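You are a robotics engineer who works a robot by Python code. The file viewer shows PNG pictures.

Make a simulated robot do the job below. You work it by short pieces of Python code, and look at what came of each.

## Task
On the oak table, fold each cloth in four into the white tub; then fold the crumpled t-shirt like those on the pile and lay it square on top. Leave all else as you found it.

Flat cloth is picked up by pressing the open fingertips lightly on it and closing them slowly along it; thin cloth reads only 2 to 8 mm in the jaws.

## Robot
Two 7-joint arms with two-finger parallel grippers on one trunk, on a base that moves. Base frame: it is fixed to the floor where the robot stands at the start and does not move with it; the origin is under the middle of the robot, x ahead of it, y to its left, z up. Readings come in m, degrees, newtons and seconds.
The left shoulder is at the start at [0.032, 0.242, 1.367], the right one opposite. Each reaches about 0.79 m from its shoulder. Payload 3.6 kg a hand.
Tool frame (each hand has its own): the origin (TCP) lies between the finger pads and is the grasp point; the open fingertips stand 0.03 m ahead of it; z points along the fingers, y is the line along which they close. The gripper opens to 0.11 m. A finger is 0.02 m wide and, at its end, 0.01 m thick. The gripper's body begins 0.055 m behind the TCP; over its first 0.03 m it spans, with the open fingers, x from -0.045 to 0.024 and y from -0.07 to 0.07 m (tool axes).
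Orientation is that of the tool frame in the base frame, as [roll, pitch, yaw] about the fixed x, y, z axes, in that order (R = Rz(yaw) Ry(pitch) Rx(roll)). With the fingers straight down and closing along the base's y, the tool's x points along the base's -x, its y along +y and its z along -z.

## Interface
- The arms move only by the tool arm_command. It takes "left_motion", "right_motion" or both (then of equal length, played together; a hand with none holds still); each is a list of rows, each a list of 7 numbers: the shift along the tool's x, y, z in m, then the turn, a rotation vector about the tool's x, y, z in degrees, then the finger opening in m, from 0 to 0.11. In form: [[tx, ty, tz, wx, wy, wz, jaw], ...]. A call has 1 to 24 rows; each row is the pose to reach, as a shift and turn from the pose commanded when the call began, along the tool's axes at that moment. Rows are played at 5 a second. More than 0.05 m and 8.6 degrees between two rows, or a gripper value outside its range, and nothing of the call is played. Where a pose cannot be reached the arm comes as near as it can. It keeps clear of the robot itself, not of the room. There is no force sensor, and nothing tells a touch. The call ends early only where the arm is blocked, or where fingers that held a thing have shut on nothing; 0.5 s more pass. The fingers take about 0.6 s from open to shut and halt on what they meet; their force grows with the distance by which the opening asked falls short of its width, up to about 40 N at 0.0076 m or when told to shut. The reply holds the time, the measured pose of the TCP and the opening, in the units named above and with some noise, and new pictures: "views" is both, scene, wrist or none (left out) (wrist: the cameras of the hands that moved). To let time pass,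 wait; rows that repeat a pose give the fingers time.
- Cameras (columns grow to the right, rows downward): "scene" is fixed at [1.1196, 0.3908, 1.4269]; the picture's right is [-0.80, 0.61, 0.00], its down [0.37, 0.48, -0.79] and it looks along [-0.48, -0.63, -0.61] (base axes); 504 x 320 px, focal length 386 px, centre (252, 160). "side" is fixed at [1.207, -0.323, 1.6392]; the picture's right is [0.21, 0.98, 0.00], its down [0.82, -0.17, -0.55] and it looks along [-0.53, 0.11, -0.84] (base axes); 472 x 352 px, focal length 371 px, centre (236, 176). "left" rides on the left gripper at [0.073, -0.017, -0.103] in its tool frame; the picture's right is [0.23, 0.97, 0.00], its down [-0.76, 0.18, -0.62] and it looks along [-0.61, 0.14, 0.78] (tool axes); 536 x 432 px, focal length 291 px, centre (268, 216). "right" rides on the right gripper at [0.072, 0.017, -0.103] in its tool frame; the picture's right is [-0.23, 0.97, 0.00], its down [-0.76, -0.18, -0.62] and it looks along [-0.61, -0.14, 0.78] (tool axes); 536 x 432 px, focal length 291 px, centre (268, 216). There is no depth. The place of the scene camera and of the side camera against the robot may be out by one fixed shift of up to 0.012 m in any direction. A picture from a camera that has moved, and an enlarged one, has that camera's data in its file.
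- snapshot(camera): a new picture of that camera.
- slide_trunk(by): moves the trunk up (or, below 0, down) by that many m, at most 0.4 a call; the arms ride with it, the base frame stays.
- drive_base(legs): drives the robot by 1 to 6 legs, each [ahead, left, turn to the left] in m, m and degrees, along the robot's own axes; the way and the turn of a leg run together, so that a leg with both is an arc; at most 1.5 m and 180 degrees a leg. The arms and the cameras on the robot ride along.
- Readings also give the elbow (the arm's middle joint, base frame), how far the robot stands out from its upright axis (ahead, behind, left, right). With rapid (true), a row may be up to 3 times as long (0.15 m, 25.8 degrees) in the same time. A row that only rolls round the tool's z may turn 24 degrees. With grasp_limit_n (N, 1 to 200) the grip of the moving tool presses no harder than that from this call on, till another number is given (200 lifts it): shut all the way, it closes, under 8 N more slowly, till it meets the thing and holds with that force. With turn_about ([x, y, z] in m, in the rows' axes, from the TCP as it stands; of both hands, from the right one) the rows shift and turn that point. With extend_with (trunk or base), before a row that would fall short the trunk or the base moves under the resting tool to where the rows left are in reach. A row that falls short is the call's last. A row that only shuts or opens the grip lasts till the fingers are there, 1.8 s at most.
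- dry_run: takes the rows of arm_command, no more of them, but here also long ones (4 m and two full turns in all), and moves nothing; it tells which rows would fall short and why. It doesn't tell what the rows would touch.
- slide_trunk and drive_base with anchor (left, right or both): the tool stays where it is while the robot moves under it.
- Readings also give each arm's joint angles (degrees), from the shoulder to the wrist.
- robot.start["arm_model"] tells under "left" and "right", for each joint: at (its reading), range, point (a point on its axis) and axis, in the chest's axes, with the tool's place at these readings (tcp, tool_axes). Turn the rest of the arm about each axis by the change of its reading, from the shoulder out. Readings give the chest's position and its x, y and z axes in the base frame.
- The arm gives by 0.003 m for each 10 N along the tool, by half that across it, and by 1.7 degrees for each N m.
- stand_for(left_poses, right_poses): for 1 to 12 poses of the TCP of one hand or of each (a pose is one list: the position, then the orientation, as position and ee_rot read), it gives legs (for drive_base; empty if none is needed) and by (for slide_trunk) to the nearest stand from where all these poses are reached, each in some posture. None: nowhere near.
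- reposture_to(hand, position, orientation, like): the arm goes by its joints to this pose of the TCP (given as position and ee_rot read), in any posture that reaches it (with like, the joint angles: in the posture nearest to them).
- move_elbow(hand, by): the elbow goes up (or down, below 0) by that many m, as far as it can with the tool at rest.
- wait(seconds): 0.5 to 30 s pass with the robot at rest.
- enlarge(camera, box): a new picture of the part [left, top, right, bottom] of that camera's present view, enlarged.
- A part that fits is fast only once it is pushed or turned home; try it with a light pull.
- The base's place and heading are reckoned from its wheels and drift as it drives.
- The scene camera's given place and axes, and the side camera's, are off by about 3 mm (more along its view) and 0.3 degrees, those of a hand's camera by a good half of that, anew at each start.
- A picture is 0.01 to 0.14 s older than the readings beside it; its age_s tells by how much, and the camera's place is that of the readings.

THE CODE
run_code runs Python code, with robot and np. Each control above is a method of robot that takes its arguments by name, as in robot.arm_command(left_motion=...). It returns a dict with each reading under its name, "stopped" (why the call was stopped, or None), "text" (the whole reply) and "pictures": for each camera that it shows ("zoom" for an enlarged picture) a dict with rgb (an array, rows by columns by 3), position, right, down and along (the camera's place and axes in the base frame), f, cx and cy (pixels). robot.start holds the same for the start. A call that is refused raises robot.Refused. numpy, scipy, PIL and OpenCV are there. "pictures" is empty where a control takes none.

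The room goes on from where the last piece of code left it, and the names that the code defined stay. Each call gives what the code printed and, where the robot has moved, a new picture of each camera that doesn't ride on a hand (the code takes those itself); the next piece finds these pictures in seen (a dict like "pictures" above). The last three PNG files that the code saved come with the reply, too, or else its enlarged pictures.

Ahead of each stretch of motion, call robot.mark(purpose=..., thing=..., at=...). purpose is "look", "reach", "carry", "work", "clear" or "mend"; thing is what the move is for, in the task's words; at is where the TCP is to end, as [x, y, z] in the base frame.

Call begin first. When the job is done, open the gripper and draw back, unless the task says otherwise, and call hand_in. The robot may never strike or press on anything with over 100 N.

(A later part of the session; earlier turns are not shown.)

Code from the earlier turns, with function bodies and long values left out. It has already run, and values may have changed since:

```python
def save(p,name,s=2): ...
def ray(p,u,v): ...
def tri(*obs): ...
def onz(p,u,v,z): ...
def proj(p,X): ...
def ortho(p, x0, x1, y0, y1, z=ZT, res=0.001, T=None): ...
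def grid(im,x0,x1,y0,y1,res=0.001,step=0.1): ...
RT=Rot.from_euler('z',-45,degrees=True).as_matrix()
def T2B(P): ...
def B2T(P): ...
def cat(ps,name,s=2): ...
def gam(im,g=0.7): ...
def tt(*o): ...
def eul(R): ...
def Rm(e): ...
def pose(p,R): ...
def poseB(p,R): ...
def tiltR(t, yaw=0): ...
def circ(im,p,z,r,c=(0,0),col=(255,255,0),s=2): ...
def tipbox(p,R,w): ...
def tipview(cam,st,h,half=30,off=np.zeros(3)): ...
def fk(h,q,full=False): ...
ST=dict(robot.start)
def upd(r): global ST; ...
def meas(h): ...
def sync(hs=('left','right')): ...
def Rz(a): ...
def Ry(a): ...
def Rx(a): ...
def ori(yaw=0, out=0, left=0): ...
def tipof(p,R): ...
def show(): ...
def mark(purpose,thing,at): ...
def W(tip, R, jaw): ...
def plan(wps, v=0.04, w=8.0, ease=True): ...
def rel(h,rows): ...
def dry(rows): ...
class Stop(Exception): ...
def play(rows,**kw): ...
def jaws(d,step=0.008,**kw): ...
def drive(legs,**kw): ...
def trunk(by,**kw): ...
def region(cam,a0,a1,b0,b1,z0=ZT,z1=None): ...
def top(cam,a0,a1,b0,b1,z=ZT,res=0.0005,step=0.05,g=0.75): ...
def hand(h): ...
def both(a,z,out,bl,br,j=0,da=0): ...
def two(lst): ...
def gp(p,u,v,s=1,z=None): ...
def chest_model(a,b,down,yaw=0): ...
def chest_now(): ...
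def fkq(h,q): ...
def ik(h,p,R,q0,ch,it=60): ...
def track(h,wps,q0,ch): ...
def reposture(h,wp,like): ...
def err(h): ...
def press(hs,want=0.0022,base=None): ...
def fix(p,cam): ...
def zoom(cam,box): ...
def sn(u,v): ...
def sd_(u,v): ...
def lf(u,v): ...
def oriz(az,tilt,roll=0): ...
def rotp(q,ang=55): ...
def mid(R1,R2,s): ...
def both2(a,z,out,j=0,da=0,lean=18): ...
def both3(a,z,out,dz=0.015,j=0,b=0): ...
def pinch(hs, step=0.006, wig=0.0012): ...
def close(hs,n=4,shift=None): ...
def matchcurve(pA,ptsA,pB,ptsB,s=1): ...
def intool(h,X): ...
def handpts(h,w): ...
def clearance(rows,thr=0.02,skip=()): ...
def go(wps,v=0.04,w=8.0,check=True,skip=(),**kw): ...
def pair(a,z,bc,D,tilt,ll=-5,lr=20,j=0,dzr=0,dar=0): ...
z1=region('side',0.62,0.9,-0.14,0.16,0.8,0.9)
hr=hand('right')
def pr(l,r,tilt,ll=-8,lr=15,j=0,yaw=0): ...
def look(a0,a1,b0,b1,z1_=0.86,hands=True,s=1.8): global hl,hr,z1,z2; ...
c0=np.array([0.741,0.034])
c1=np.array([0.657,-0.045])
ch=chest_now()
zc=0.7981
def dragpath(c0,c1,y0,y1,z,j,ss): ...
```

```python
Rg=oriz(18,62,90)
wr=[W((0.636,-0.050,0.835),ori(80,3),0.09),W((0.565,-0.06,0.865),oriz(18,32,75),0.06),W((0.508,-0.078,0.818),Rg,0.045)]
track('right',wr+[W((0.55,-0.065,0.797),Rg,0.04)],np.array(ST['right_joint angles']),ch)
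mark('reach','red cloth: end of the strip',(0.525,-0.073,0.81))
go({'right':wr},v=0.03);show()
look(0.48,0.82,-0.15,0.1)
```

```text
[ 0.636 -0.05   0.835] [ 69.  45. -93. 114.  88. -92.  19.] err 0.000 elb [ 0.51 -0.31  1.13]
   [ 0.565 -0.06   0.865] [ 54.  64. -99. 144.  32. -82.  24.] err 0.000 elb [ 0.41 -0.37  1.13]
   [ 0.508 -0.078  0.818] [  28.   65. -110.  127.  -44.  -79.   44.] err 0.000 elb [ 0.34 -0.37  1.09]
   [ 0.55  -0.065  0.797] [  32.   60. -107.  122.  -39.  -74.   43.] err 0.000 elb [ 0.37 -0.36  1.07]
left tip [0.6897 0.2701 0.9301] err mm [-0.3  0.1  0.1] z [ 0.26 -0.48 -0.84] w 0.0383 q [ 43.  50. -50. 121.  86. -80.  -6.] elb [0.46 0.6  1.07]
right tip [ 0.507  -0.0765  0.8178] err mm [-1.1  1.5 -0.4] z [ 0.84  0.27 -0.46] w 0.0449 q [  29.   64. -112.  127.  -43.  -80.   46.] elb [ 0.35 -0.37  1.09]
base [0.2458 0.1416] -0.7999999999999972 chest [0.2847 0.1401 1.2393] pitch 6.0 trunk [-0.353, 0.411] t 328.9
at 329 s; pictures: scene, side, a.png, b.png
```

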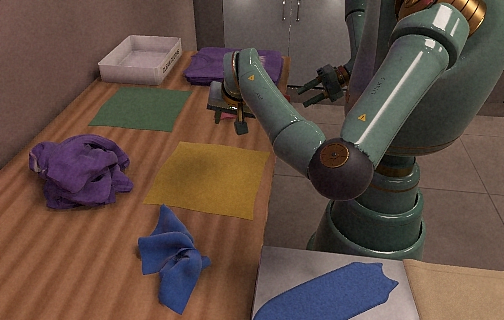

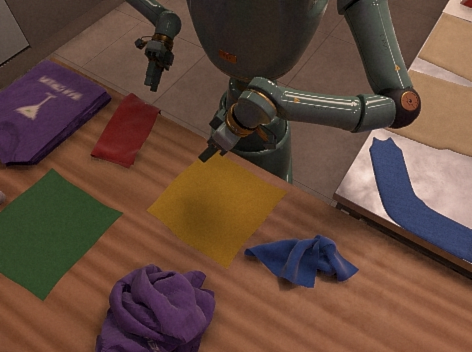

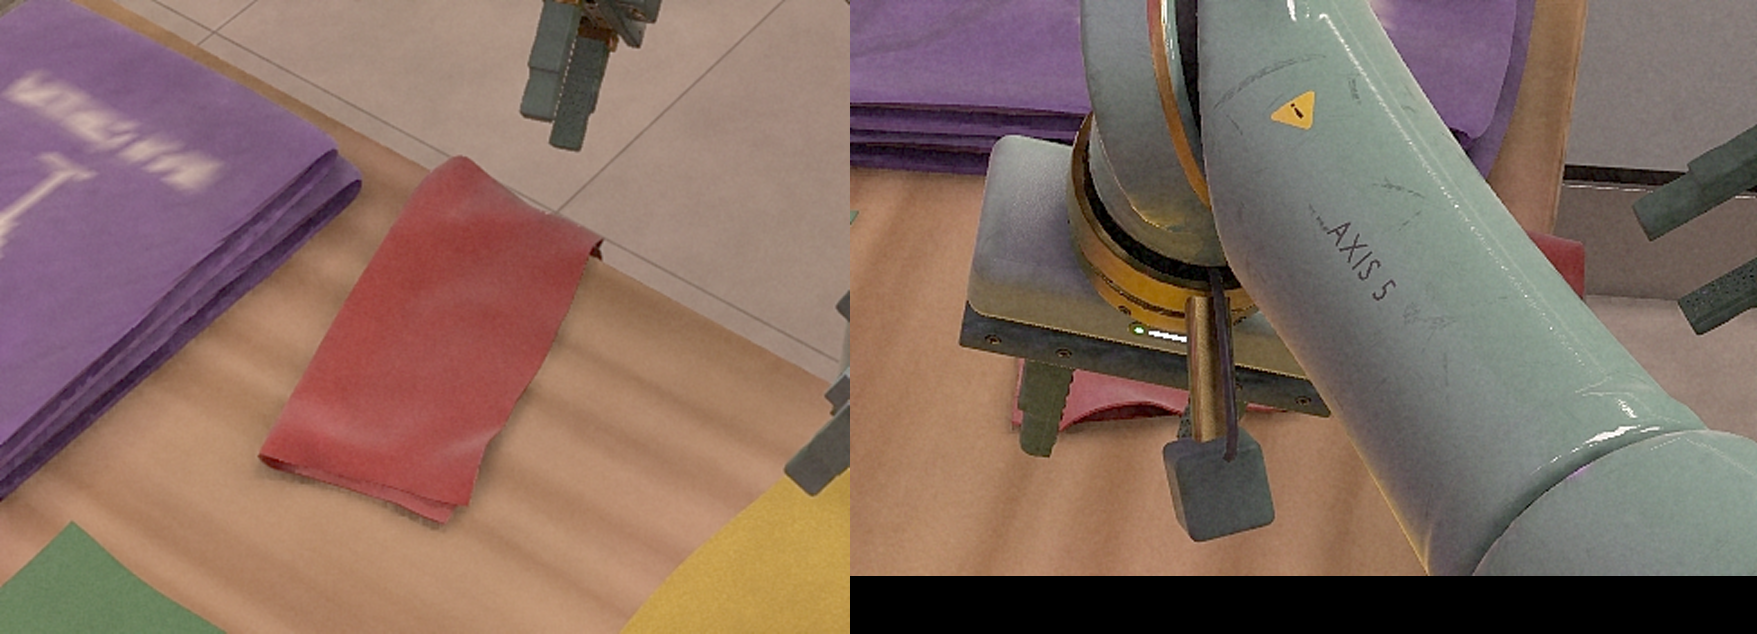

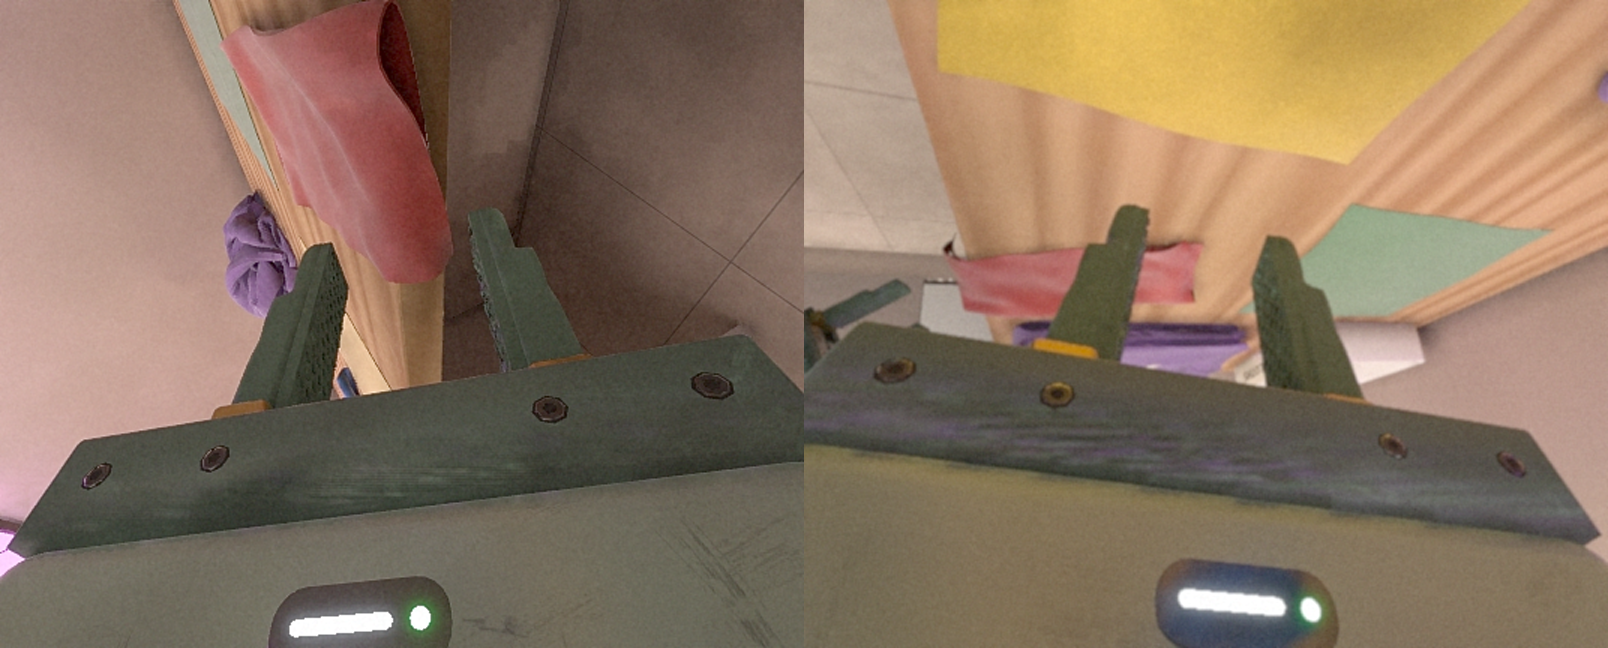

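```python
def ray(p,u,v,s=1):
    d=p['along']+p['right']*(u/s-p['cx'])/p['f']+p['down']*(v/s-p['cy'])/p['f']
    return B2T(p['position']),RT.T@d
def onplane(p,u,v,s,ax,val):
    o,d=ray(p,u,v,s);return o+d*(val-o[ax])/d[ax]
for u,v in [(388,2),(378,45),(385,72),(410,108),(425,140),(440,190),(452,245),(440,280),(415,60),(422,110)]:
    print((u,v),[np.round(onplane(hr,u,v,1.5,0,a),3) for a in (0.535,0.545,0.555)])
print('table top edge',[np.round(onplane(hr,u,v,1.5,2,0.80),4) for u,v in [(391,290),(410,380)]])
print('table low edge',[np.round(onplane(hr,u,v,1.5,0,0.562),4) for u,v in [(444,300),(448,30)]])
zr=robot.enlarge(camera='right',box=[200,0,360,200])['pictures']['zoom'];zq=robot.enlarge(camera='left',box=[60,130,180,230])['pictures']['zoom']
cat([gam(zr['rgb'],0.6),gam(zq['rgb'],0.7)],'a.png',1.6)
```

```text
(388, 2) [array([ 0.535, -0.14 ,  0.801]), array([ 0.545, -0.136,  0.796]), array([ 0.555, -0.132,  0.79 ])]
(378, 45) [array([ 0.535, -0.13 ,  0.805]), array([ 0.545, -0.126,  0.8  ]), array([ 0.555, -0.121,  0.796])]
(385, 72) [array([ 0.535, -0.122,  0.804]), array([ 0.545, -0.117,  0.799]), array([ 0.555, -0.112,  0.794])]
(410, 108) [array([ 0.535, -0.108,  0.796]), array([ 0.545, -0.102,  0.79 ]), array([ 0.555, -0.096,  0.785])]
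(425, 140) [array([ 0.535, -0.095,  0.791]), array([ 0.545, -0.088,  0.785]), array([ 0.555, -0.081,  0.779])]
(440, 190) [array([ 0.535, -0.07 ,  0.784]), array([ 0.545, -0.061,  0.778]), array([ 0.555, -0.052,  0.771])]
(452, 245) [array([ 0.535, -0.035,  0.778]), array([ 0.545, -0.024,  0.771]), array([ 0.555, -0.012,  0.764])]
(440, 280) [array([ 0.535, -0.014,  0.785]), array([ 0.545, -0.001,  0.778]), array([0.555, 0.013, 0.772])]
(415, 60) [array([ 0.535, -0.123,  0.793]), array([ 0.545, -0.118,  0.787]), array([ 0.555, -0.113,  0.782])]
(422, 110) [array([ 0.535, -0.106,  0.791]), array([ 0.545, -0.1  ,  0.785]), array([ 0.555, -0.094,  0.78 ])]
table top edge [array([0.5652, 0.0134, 0.8   ]), array([0.5547, 0.1091, 0.8   ])]
table low edge [array([0.562 , 0.0441, 0.7645]), array([ 0.562 , -0.1156,  0.7629])]
at 329 s; pictures: a.png
```

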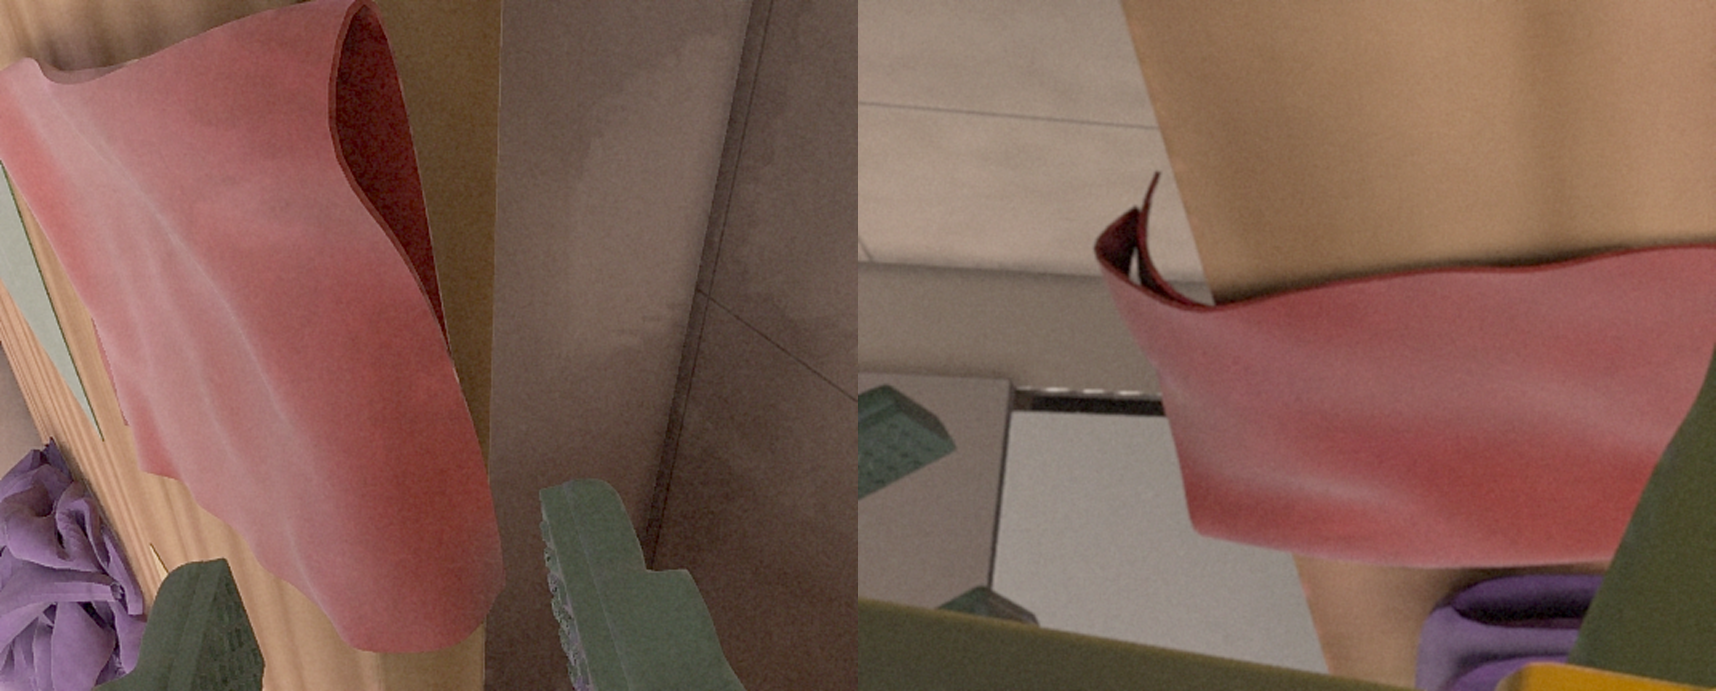

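```python
def LW(Lp,R,w):
    u=R[:,1]*np.sign(R[2,1]);return W(np.array(Lp)+u*w/2,R,w)
Rg=oriz(17,66,90)
wr=[LW((0.522,-0.103,0.765),Rg,0.062),LW((0.553,-0.098,0.768),Rg,0.058),LW((0.554,-0.092,0.785),Rg,0.042),LW((0.554,-0.072,0.792),Rg,0.03)]
go({'right':wr},v=0.012,skip=('table',));show()
hr=hand('right');zq=robot.enlarge(camera='left',box=[60,130,180,230])['pictures']['zoom']
cat([gam(hr['rgb'],0.6),gam(zq['rgb'],0.7)],'a.png',1.7)
```

```text
left tip [0.6897 0.2702 0.93  ] err mm [-0.3  0.2  0. ] z [ 0.26 -0.48 -0.84] w 0.0383 q [ 43.  50. -50. 121.  86. -80.  -6.] elb [0.46 0.6  1.07]
right tip [ 0.5591 -0.0693  0.806 ] err mm [-0.7  0.9  0.3] z [ 0.87  0.27 -0.41] w 0.03 q [  33.   60. -109.  121.  -42.  -78.   47.] elb [ 0.37 -0.36  1.07]
base [0.2458 0.1416] -0.7999999999999972 chest [0.2849 0.1404 1.2388] pitch 6.0 trunk [-0.353, 0.411] t 331.2
at 331 s; pictures: scene, side, a.png
```

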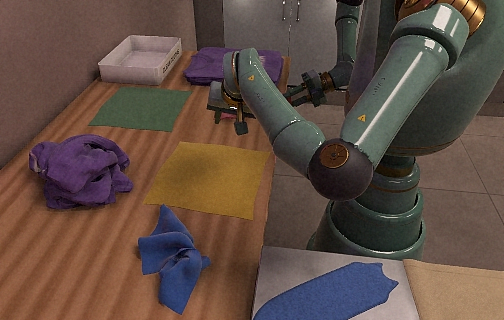

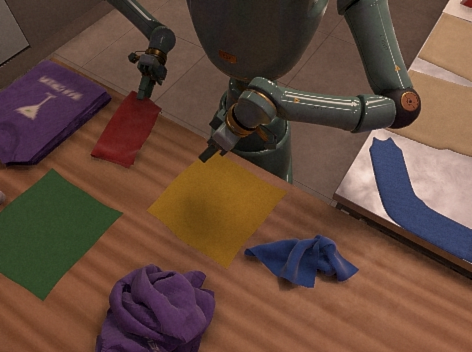

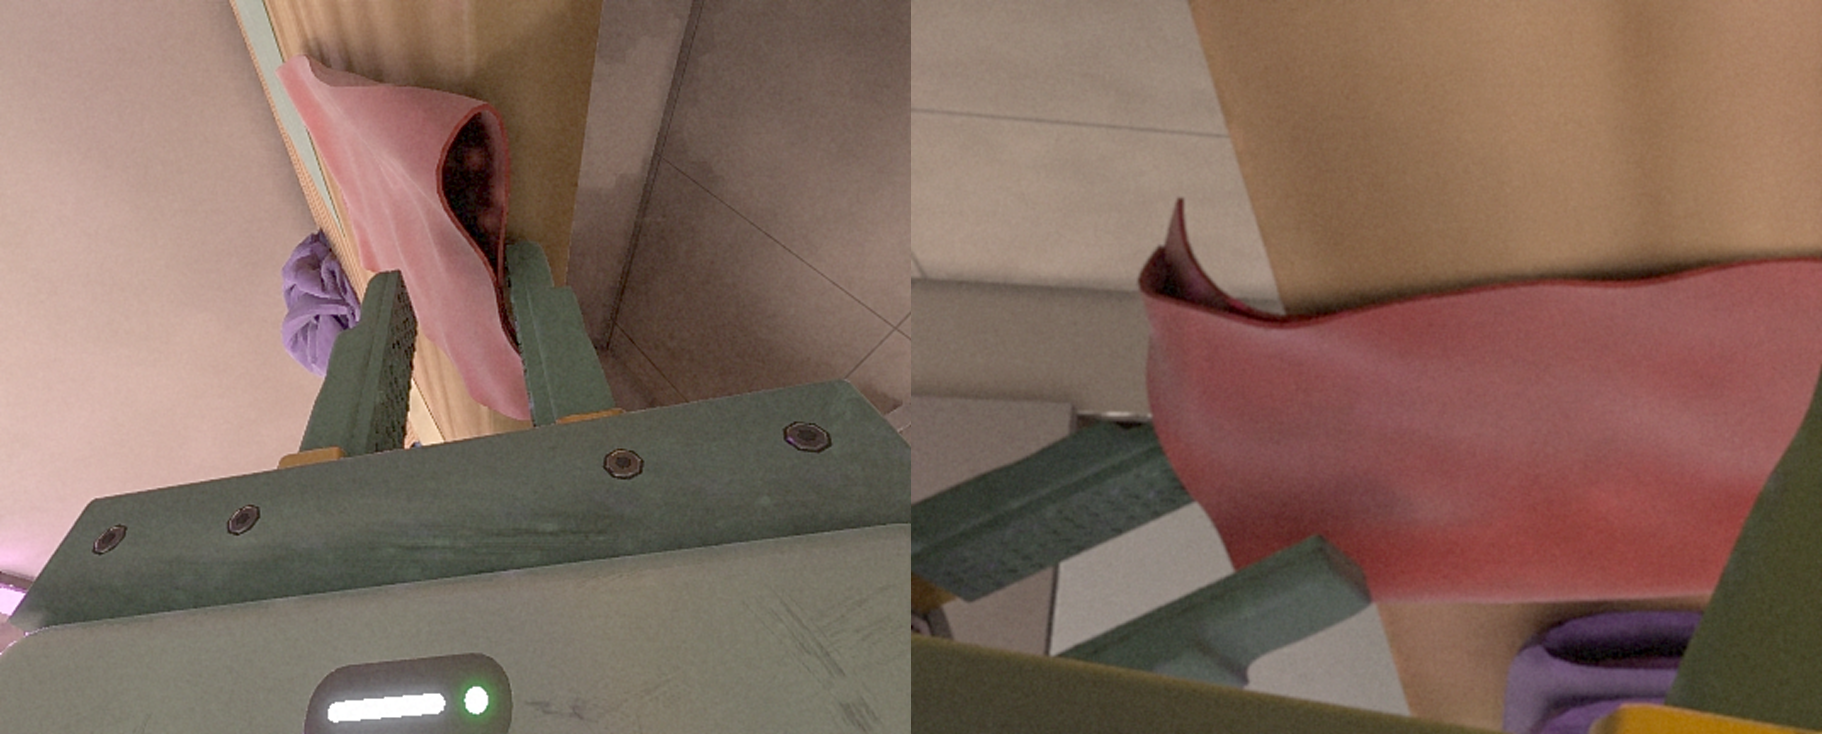

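```python
go({'right':[LW((0.555,-0.064,0.796),Rg,0.02),LW((0.556,-0.063,0.801),Rg,0.008),LW((0.556,-0.063,0.803),Rg,0.0)]},v=0.012,skip=('table',));print(ST['right_width'])
hr=hand('right');zq=robot.enlarge(camera='left',box=[60,130,180,230])['pictures']['zoom']
cat([gam(hr['rgb'],0.6),gam(zq['rgb'],0.7)],'a.png',1.7)
cat([top('side',0.5,0.82,-0.18,0.1,z=0.806)],'c.png',1)
```

```text
0.0026
at 332 s; pictures: scene, side, a.png, c.png
```

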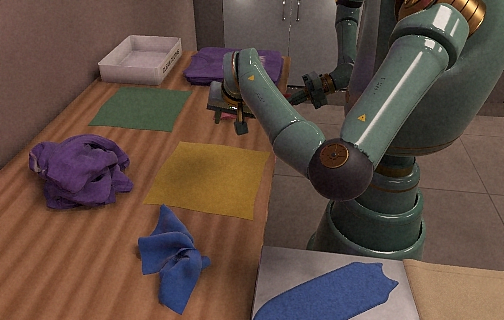

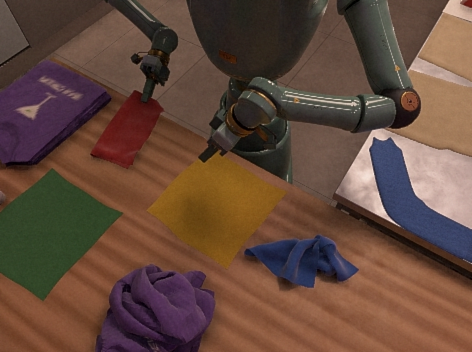

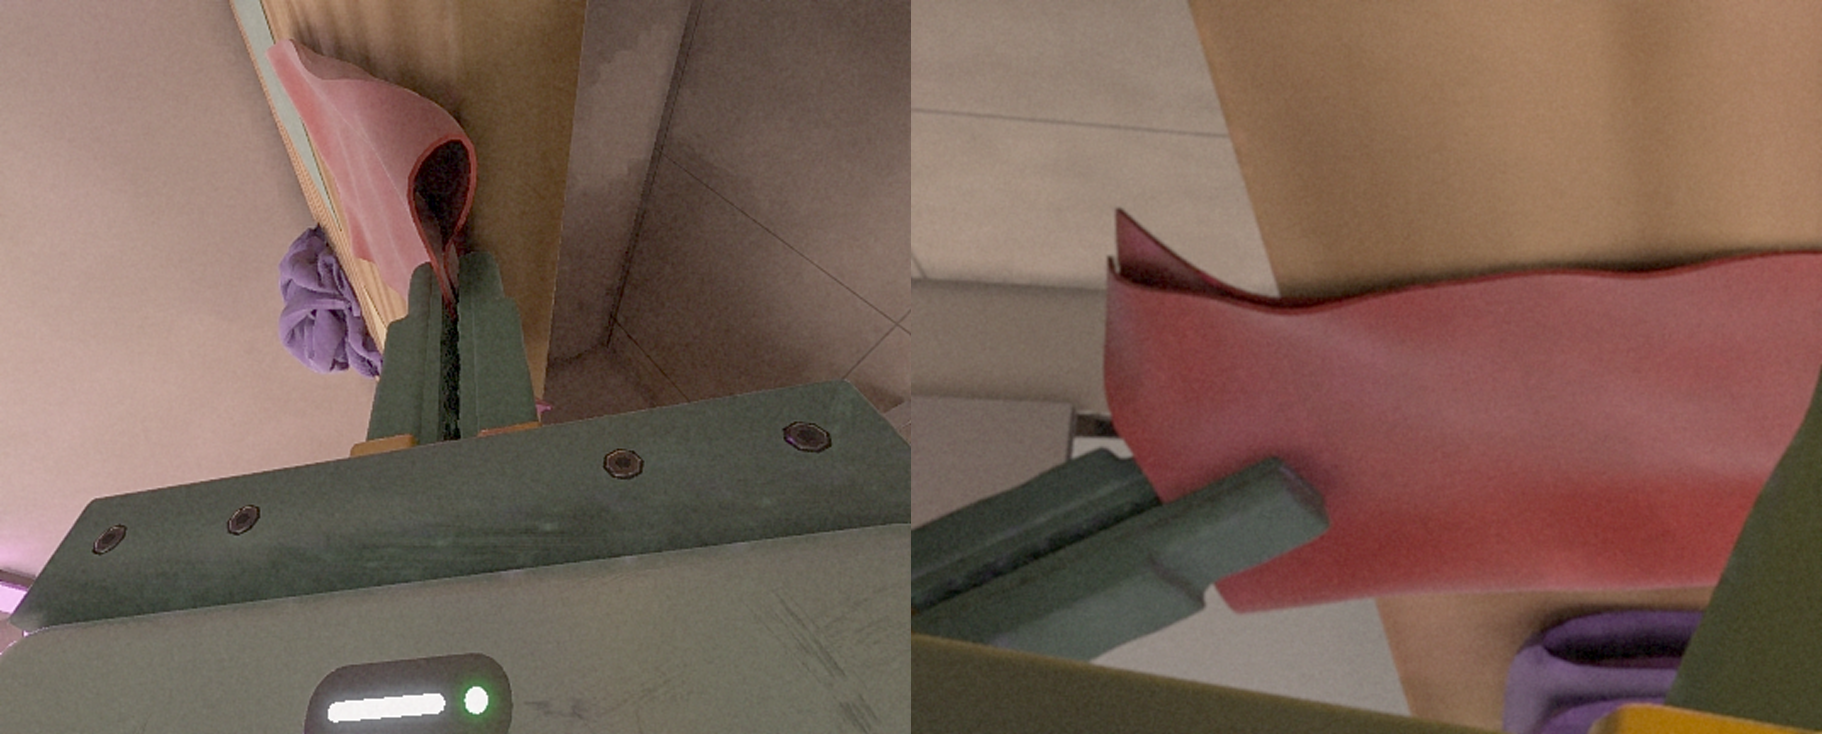

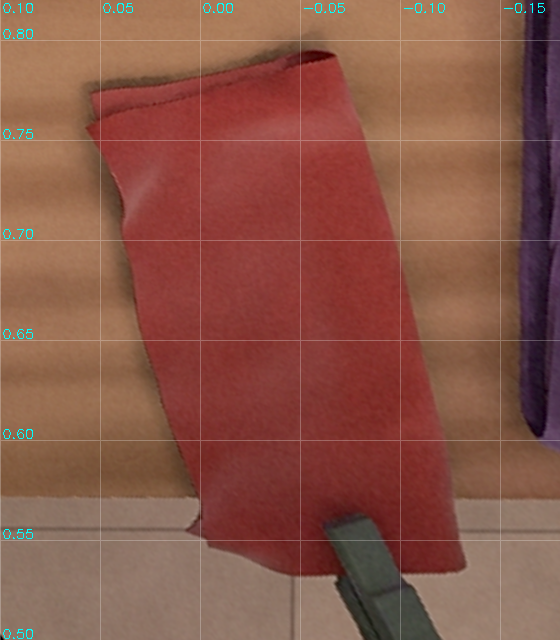

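```python
g0=np.array([0.556,-0.063]);g1=np.array([0.753,-0.004]);az=16
def fl(s_,z,tilt,j=0): return W((*(g0+(g1-g0)*s_),z),oriz(az,tilt,90),j)
wr=[fl(0.07,0.83,54),fl(0.2,0.862,36),fl(0.36,0.884,15),fl(0.55,0.89,-6)]
track('right',wr+[fl(0.75,0.875,-20),fl(0.9,0.85,-25),fl(1,0.83,-27)],np.array(ST['right_joint angles']),ch)
mark('work','red cloth: second fold',(0.765,0.0,0.857))
go({'right':wr},v=0.018,w=7);show()
look(0.55,0.85,-0.15,0.1,0.9)
```

```text
[ 0.57  -0.059  0.83 ] [  39.   62. -106.  133.  -17.  -76.   30.] err 0.000 elb [ 0.38 -0.37  1.09]
   [ 0.595 -0.051  0.862] [ 55.  61. -99. 140.  29. -81.  13.] err 0.000 elb [ 0.43 -0.36  1.12]
   [ 0.627 -0.042  0.884] [ 72.  51. -94. 129.  77. -90.   3.] err 0.000 elb [ 0.49 -0.33  1.15]
   [ 0.664 -0.031  0.89 ] [  82.   38.  -95.  104.  111. -100.   -8.] err 0.000 elb [ 0.55 -0.27  1.17]
   [ 0.704 -0.019  0.875] [  83.   23.  -98.   75.  129. -110.  -19.] err 0.000 elb [ 0.59 -0.2   1.16]
   [ 0.733 -0.01   0.85 ] [  79.   11.  -98.   50.  133. -116.  -28.] err 0.000 elb [ 0.6  -0.14  1.14]
   [ 0.753 -0.004  0.83 ] [  76.   -4.  -97.   19.  132. -119.  -43.] err 0.000 elb [ 0.59 -0.06  1.13]
left tip [0.6899 0.2701 0.9299] err mm [-0.1 -0.   0. ] z [ 0.26 -0.48 -0.84] w 0.0383 q [ 43.  50. -50. 121.  86. -80.  -6.] elb [0.46 0.6  1.07]
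right tip [ 0.6638 -0.0293  0.8906] err mm [-0.7  1.1  0.7] z [-0.1  -0.03 -1.  ] w 0.0026 q [  81.   38.  -95.  105.  110. -100.   -8.] elb [ 0.55 -0.27  1.17]
base [0.2457 0.1416] -0.7999999999999972 chest [0.2849 0.1402 1.2395] pitch 6.0 trunk [-0.353, 0.411] t 334.9
at 335 s; pictures: scene, side, a.png, b.png
```

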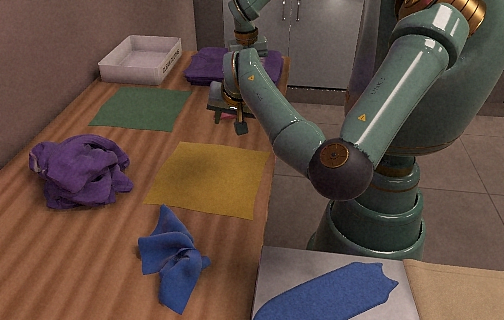

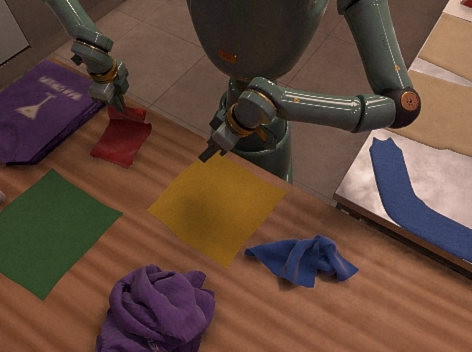

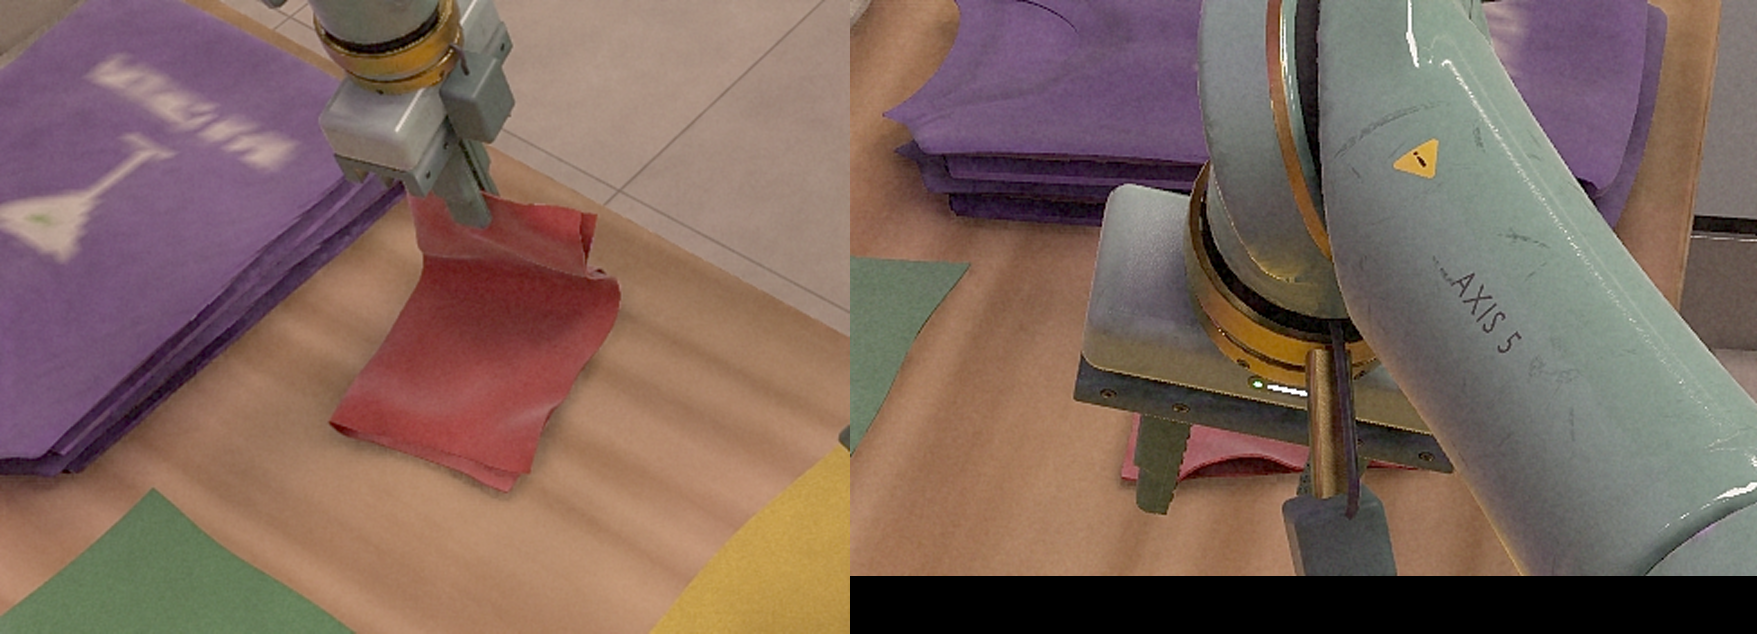

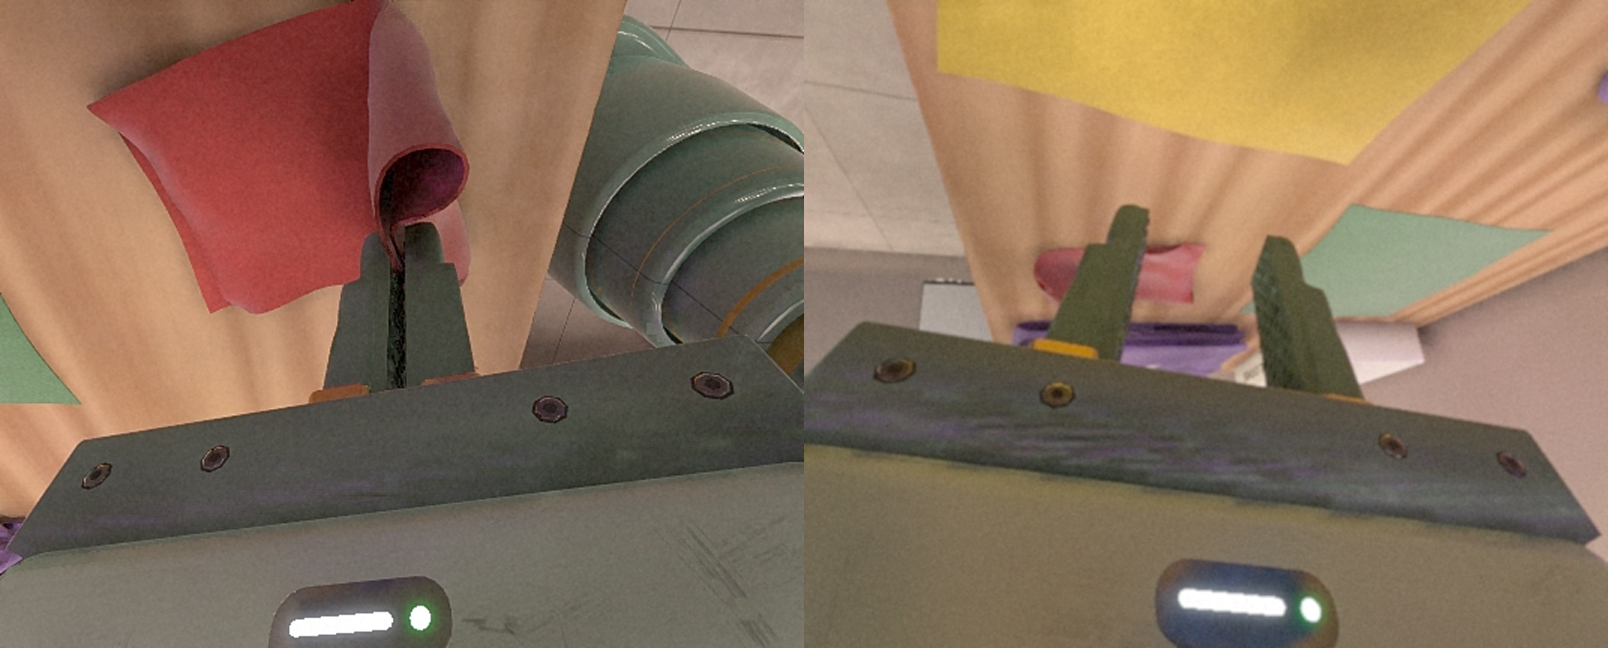

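```python
print(gp(hr,88,107,1.5,0.81),gp(hr,210,312,1.5,0.804),gp(z1,330,424,1.8,0.81),gp(z1,512,492,1.8,0.804))
go({'right':[fl(0.75,0.878,-19),fl(0.9,0.856,-25),fl(0.97,0.84,-26)]},v=0.016,w=7);show()
look(0.6,0.85,-0.13,0.1,0.87)
```

```text
[0.5993 0.5193 0.81  ] [0.5026 0.5808 0.804 ] [0.6078 0.5175 0.81  ] [0.5062 0.5842 0.804 ]
left tip [0.69   0.2702 0.93  ] err mm [-0.   0.2  0. ] z [ 0.26 -0.48 -0.84] w 0.0383 q [ 43.  50. -50. 121.  86. -80.  -6.] elb [0.46 0.6  1.07]
right tip [ 0.747  -0.0039  0.8407] err mm [-0.2  1.7  0.7] z [-0.42 -0.12 -0.9 ] w 0.0026 q [  77.    5.  -95.   37.  131. -118.  -33.] elb [ 0.6  -0.1   1.13]
base [0.2457 0.1416] -0.7999999999999972 chest [0.2849 0.1405 1.2395] pitch 6.0 trunk [-0.353, 0.411] t 337.6
at 338 s; pictures: scene, side, a.png, b.png
```

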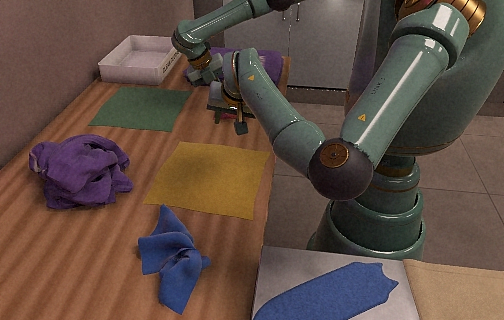

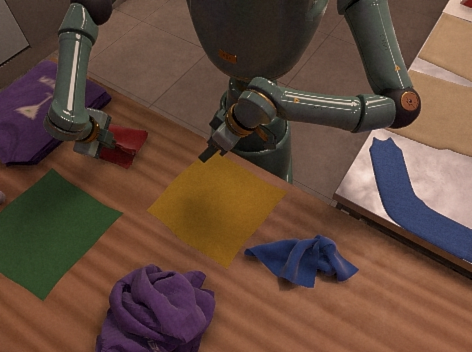

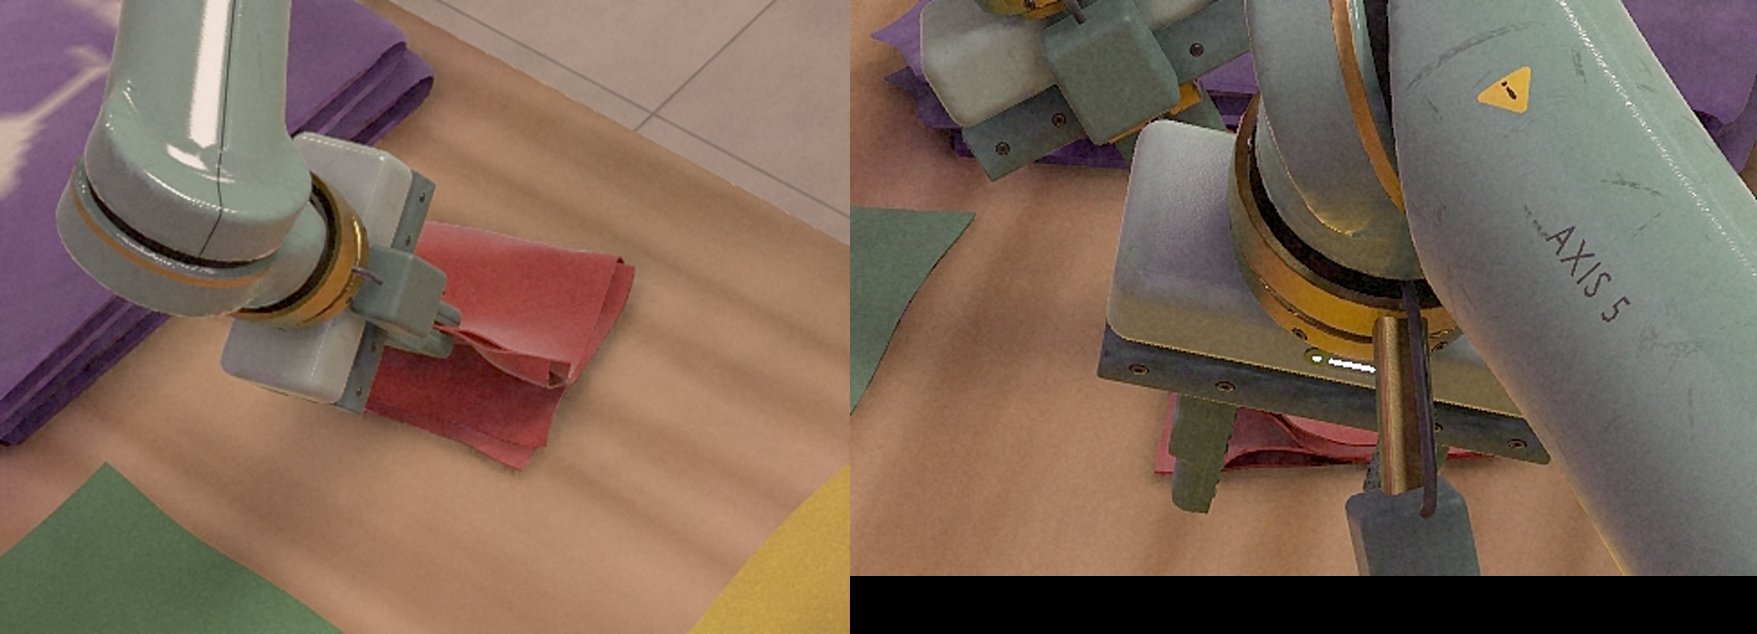

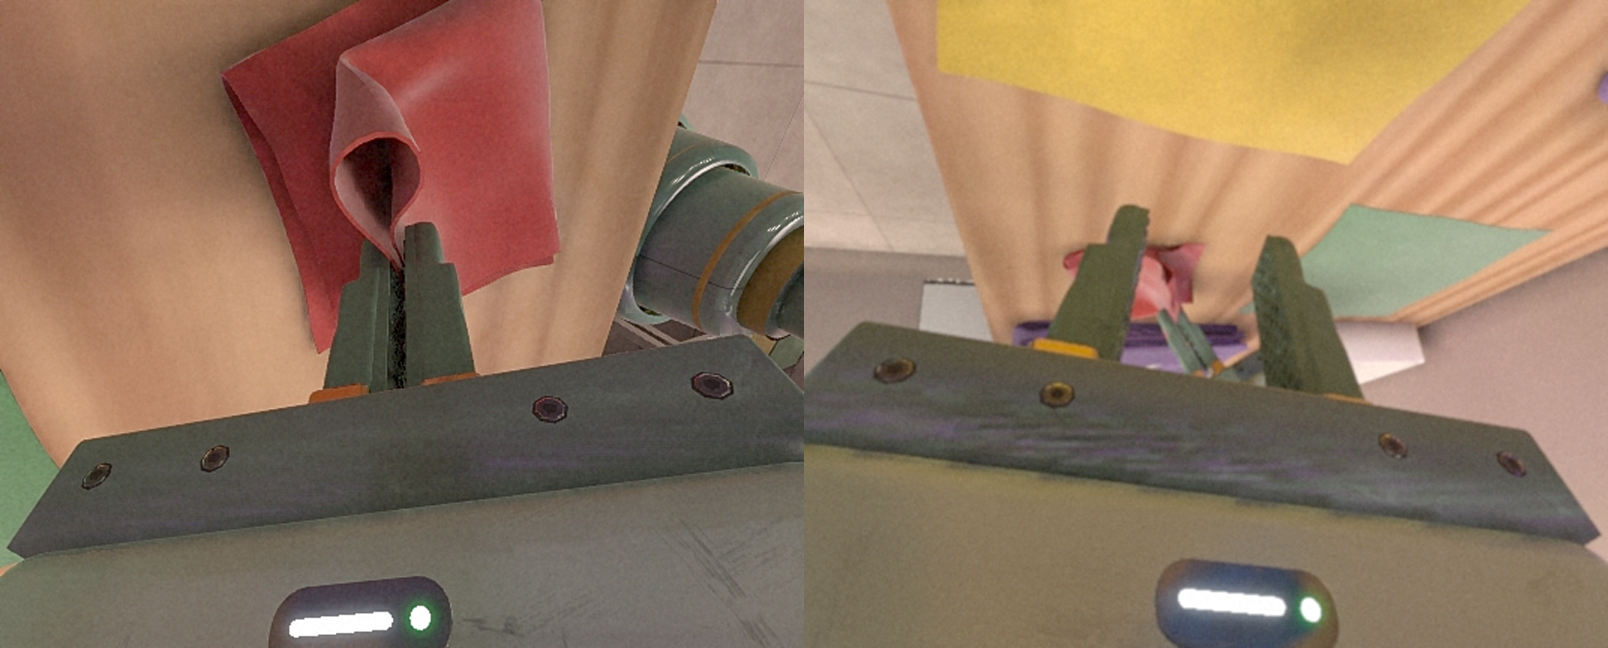

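```python
def ray(p,u,v):
    d=p['along']+p['right']*(u-p['cx'])/p['f']+p['down']*(v-p['cy'])/p['f']
    return np.array(p['position'],float),d/np.linalg.norm(d)
def onplane(p,u,v,s,ax,val):
    o,d=ray(p,u/s,v/s);o=B2T(o);d=RT.T@d;return o+d*(val-o[ax])/d[ax]
print('far fold corner',gp(hr,220,75,1.5,0.81),'far open corner',gp(hr,318,352,1.5,0.804),gp(z1,524,470,1.8,0.804))
print('near fold line',gp(hr,545,5,1.5,0.812),gp(hr,553,262,1.5,0.812),gp(z1,622,257,1.8,0.812),gp(z1,634,267,1.8,0.808))
print('kink',tt((hr,343/1.5,55/1.5),(z1,380/1.8,300/1.8)))
```

```text
far fold corner [ 0.7931 -0.0569  0.81  ] far open corner [0.7708 0.0544 0.804 ] [0.7731 0.0548 0.804 ]
near fold line [ 0.6771 -0.0796  0.812 ] [0.6457 0.0271 0.812 ] [0.6467 0.0114 0.812 ] [0.6463 0.0183 0.808 ]
kink (array([ 0.7514, -0.0619,  0.8255]), array([0.0079, 0.0079]))
at 338 s; pictures: none, as the robot has not moved
```

```python
go({'right':[W((0.756,0.001,0.829),oriz(14,-25,90),0)]},v=0.01)
mark('clear','red cloth',(0.78,0.008,0.89))
go({'right':[W((0.762,0.002,0.831),oriz(14,-22,90),0.03),W((0.782,0.007,0.833),oriz(14,-13,90),0.055),W((0.785,0.008,0.87),oriz(14,-6,90),0.06)]},v=0.012,w=5);show()
look(0.6,0.85,-0.13,0.1,0.87)
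```

```text
left tip [0.6898 0.2703 0.9299] err mm [-0.1  0.3 -0.1] z [ 0.26 -0.48 -0.84] w 0.0383 q [ 43.  50. -50. 121.  86. -80.  -6.] elb [0.46 0.6  1.07]
right tip [0.7842 0.0092 0.8707] err mm [-0.9  1.1  0.7] z [-0.1  -0.02 -0.99] w 0.0591 q [ 83.  17. -97.  64. 116. -96. -28.] elb [ 0.6  -0.17  1.17]
base [0.2457 0.1416] -0.7999999999999972 chest [0.285  0.1404 1.2389] pitch 6.0 trunk [-0.353, 0.411] t 340.3
at 340 s; pictures: scene, side, a.png, b.png
```

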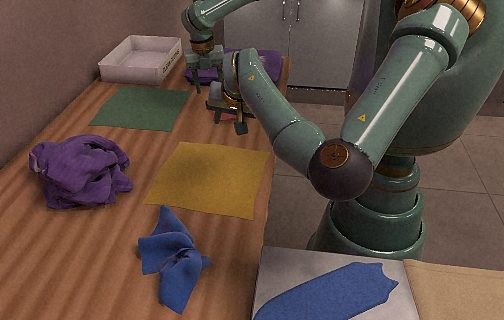

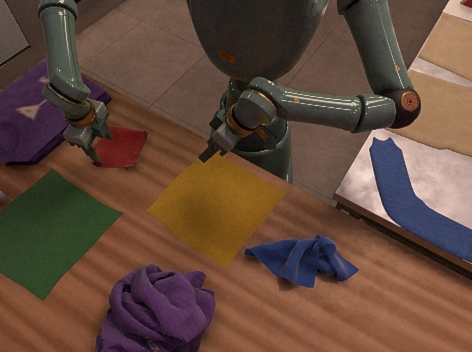

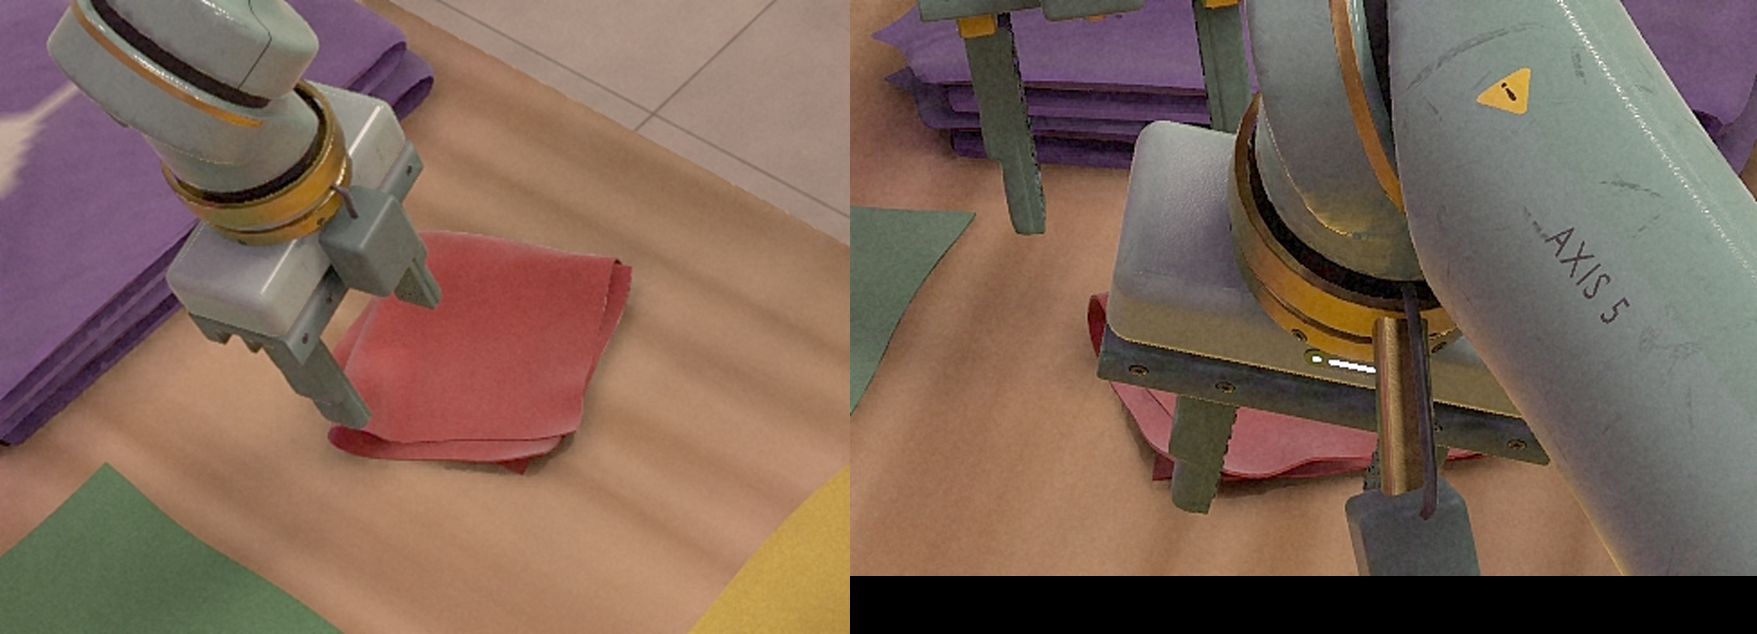

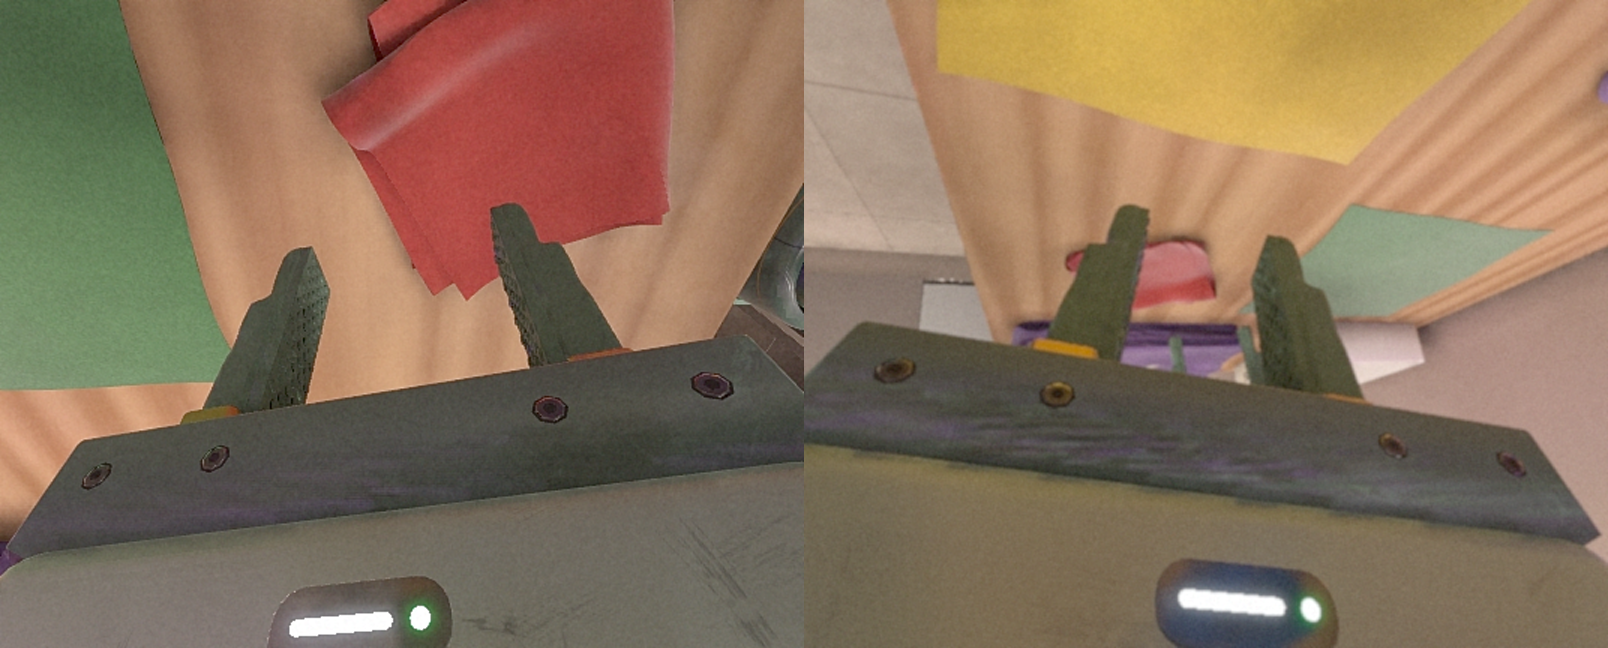

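```python
cat([top(hr,0.6,0.86,-0.13,0.12,z=0.812),top('side',0.6,0.86,-0.13,0.12,z=0.812)],'c.png',1.5)
print('top fold corner',tt((hr,324/1.5,102/1.5),(z1,330/1.8,432/1.8)))
print('top open corner',tt((hr,468/1.5,300/1.5),(z1,576/1.8,431/1.8)),tt((hr,436/1.5,295/1.5),(z1,545/1.8,455/1.8)))
print('low corner',tt((hr,413/1.5,266/1.5),(z1,525/1.8,473/1.8)))
```

```text
top fold corner (array([ 0.8115, -0.0299,  0.8183]), array([0.0023, 0.0023]))
top open corner (array([0.7438, 0.0677, 0.8152]), array([0.0019, 0.0019])) (array([0.7619, 0.064 , 0.8142]), array([0.0026, 0.0026]))
low corner (array([0.7715, 0.0542, 0.8005]), array([0.0013, 0.0013]))
at 340 s; pictures: c.png
```

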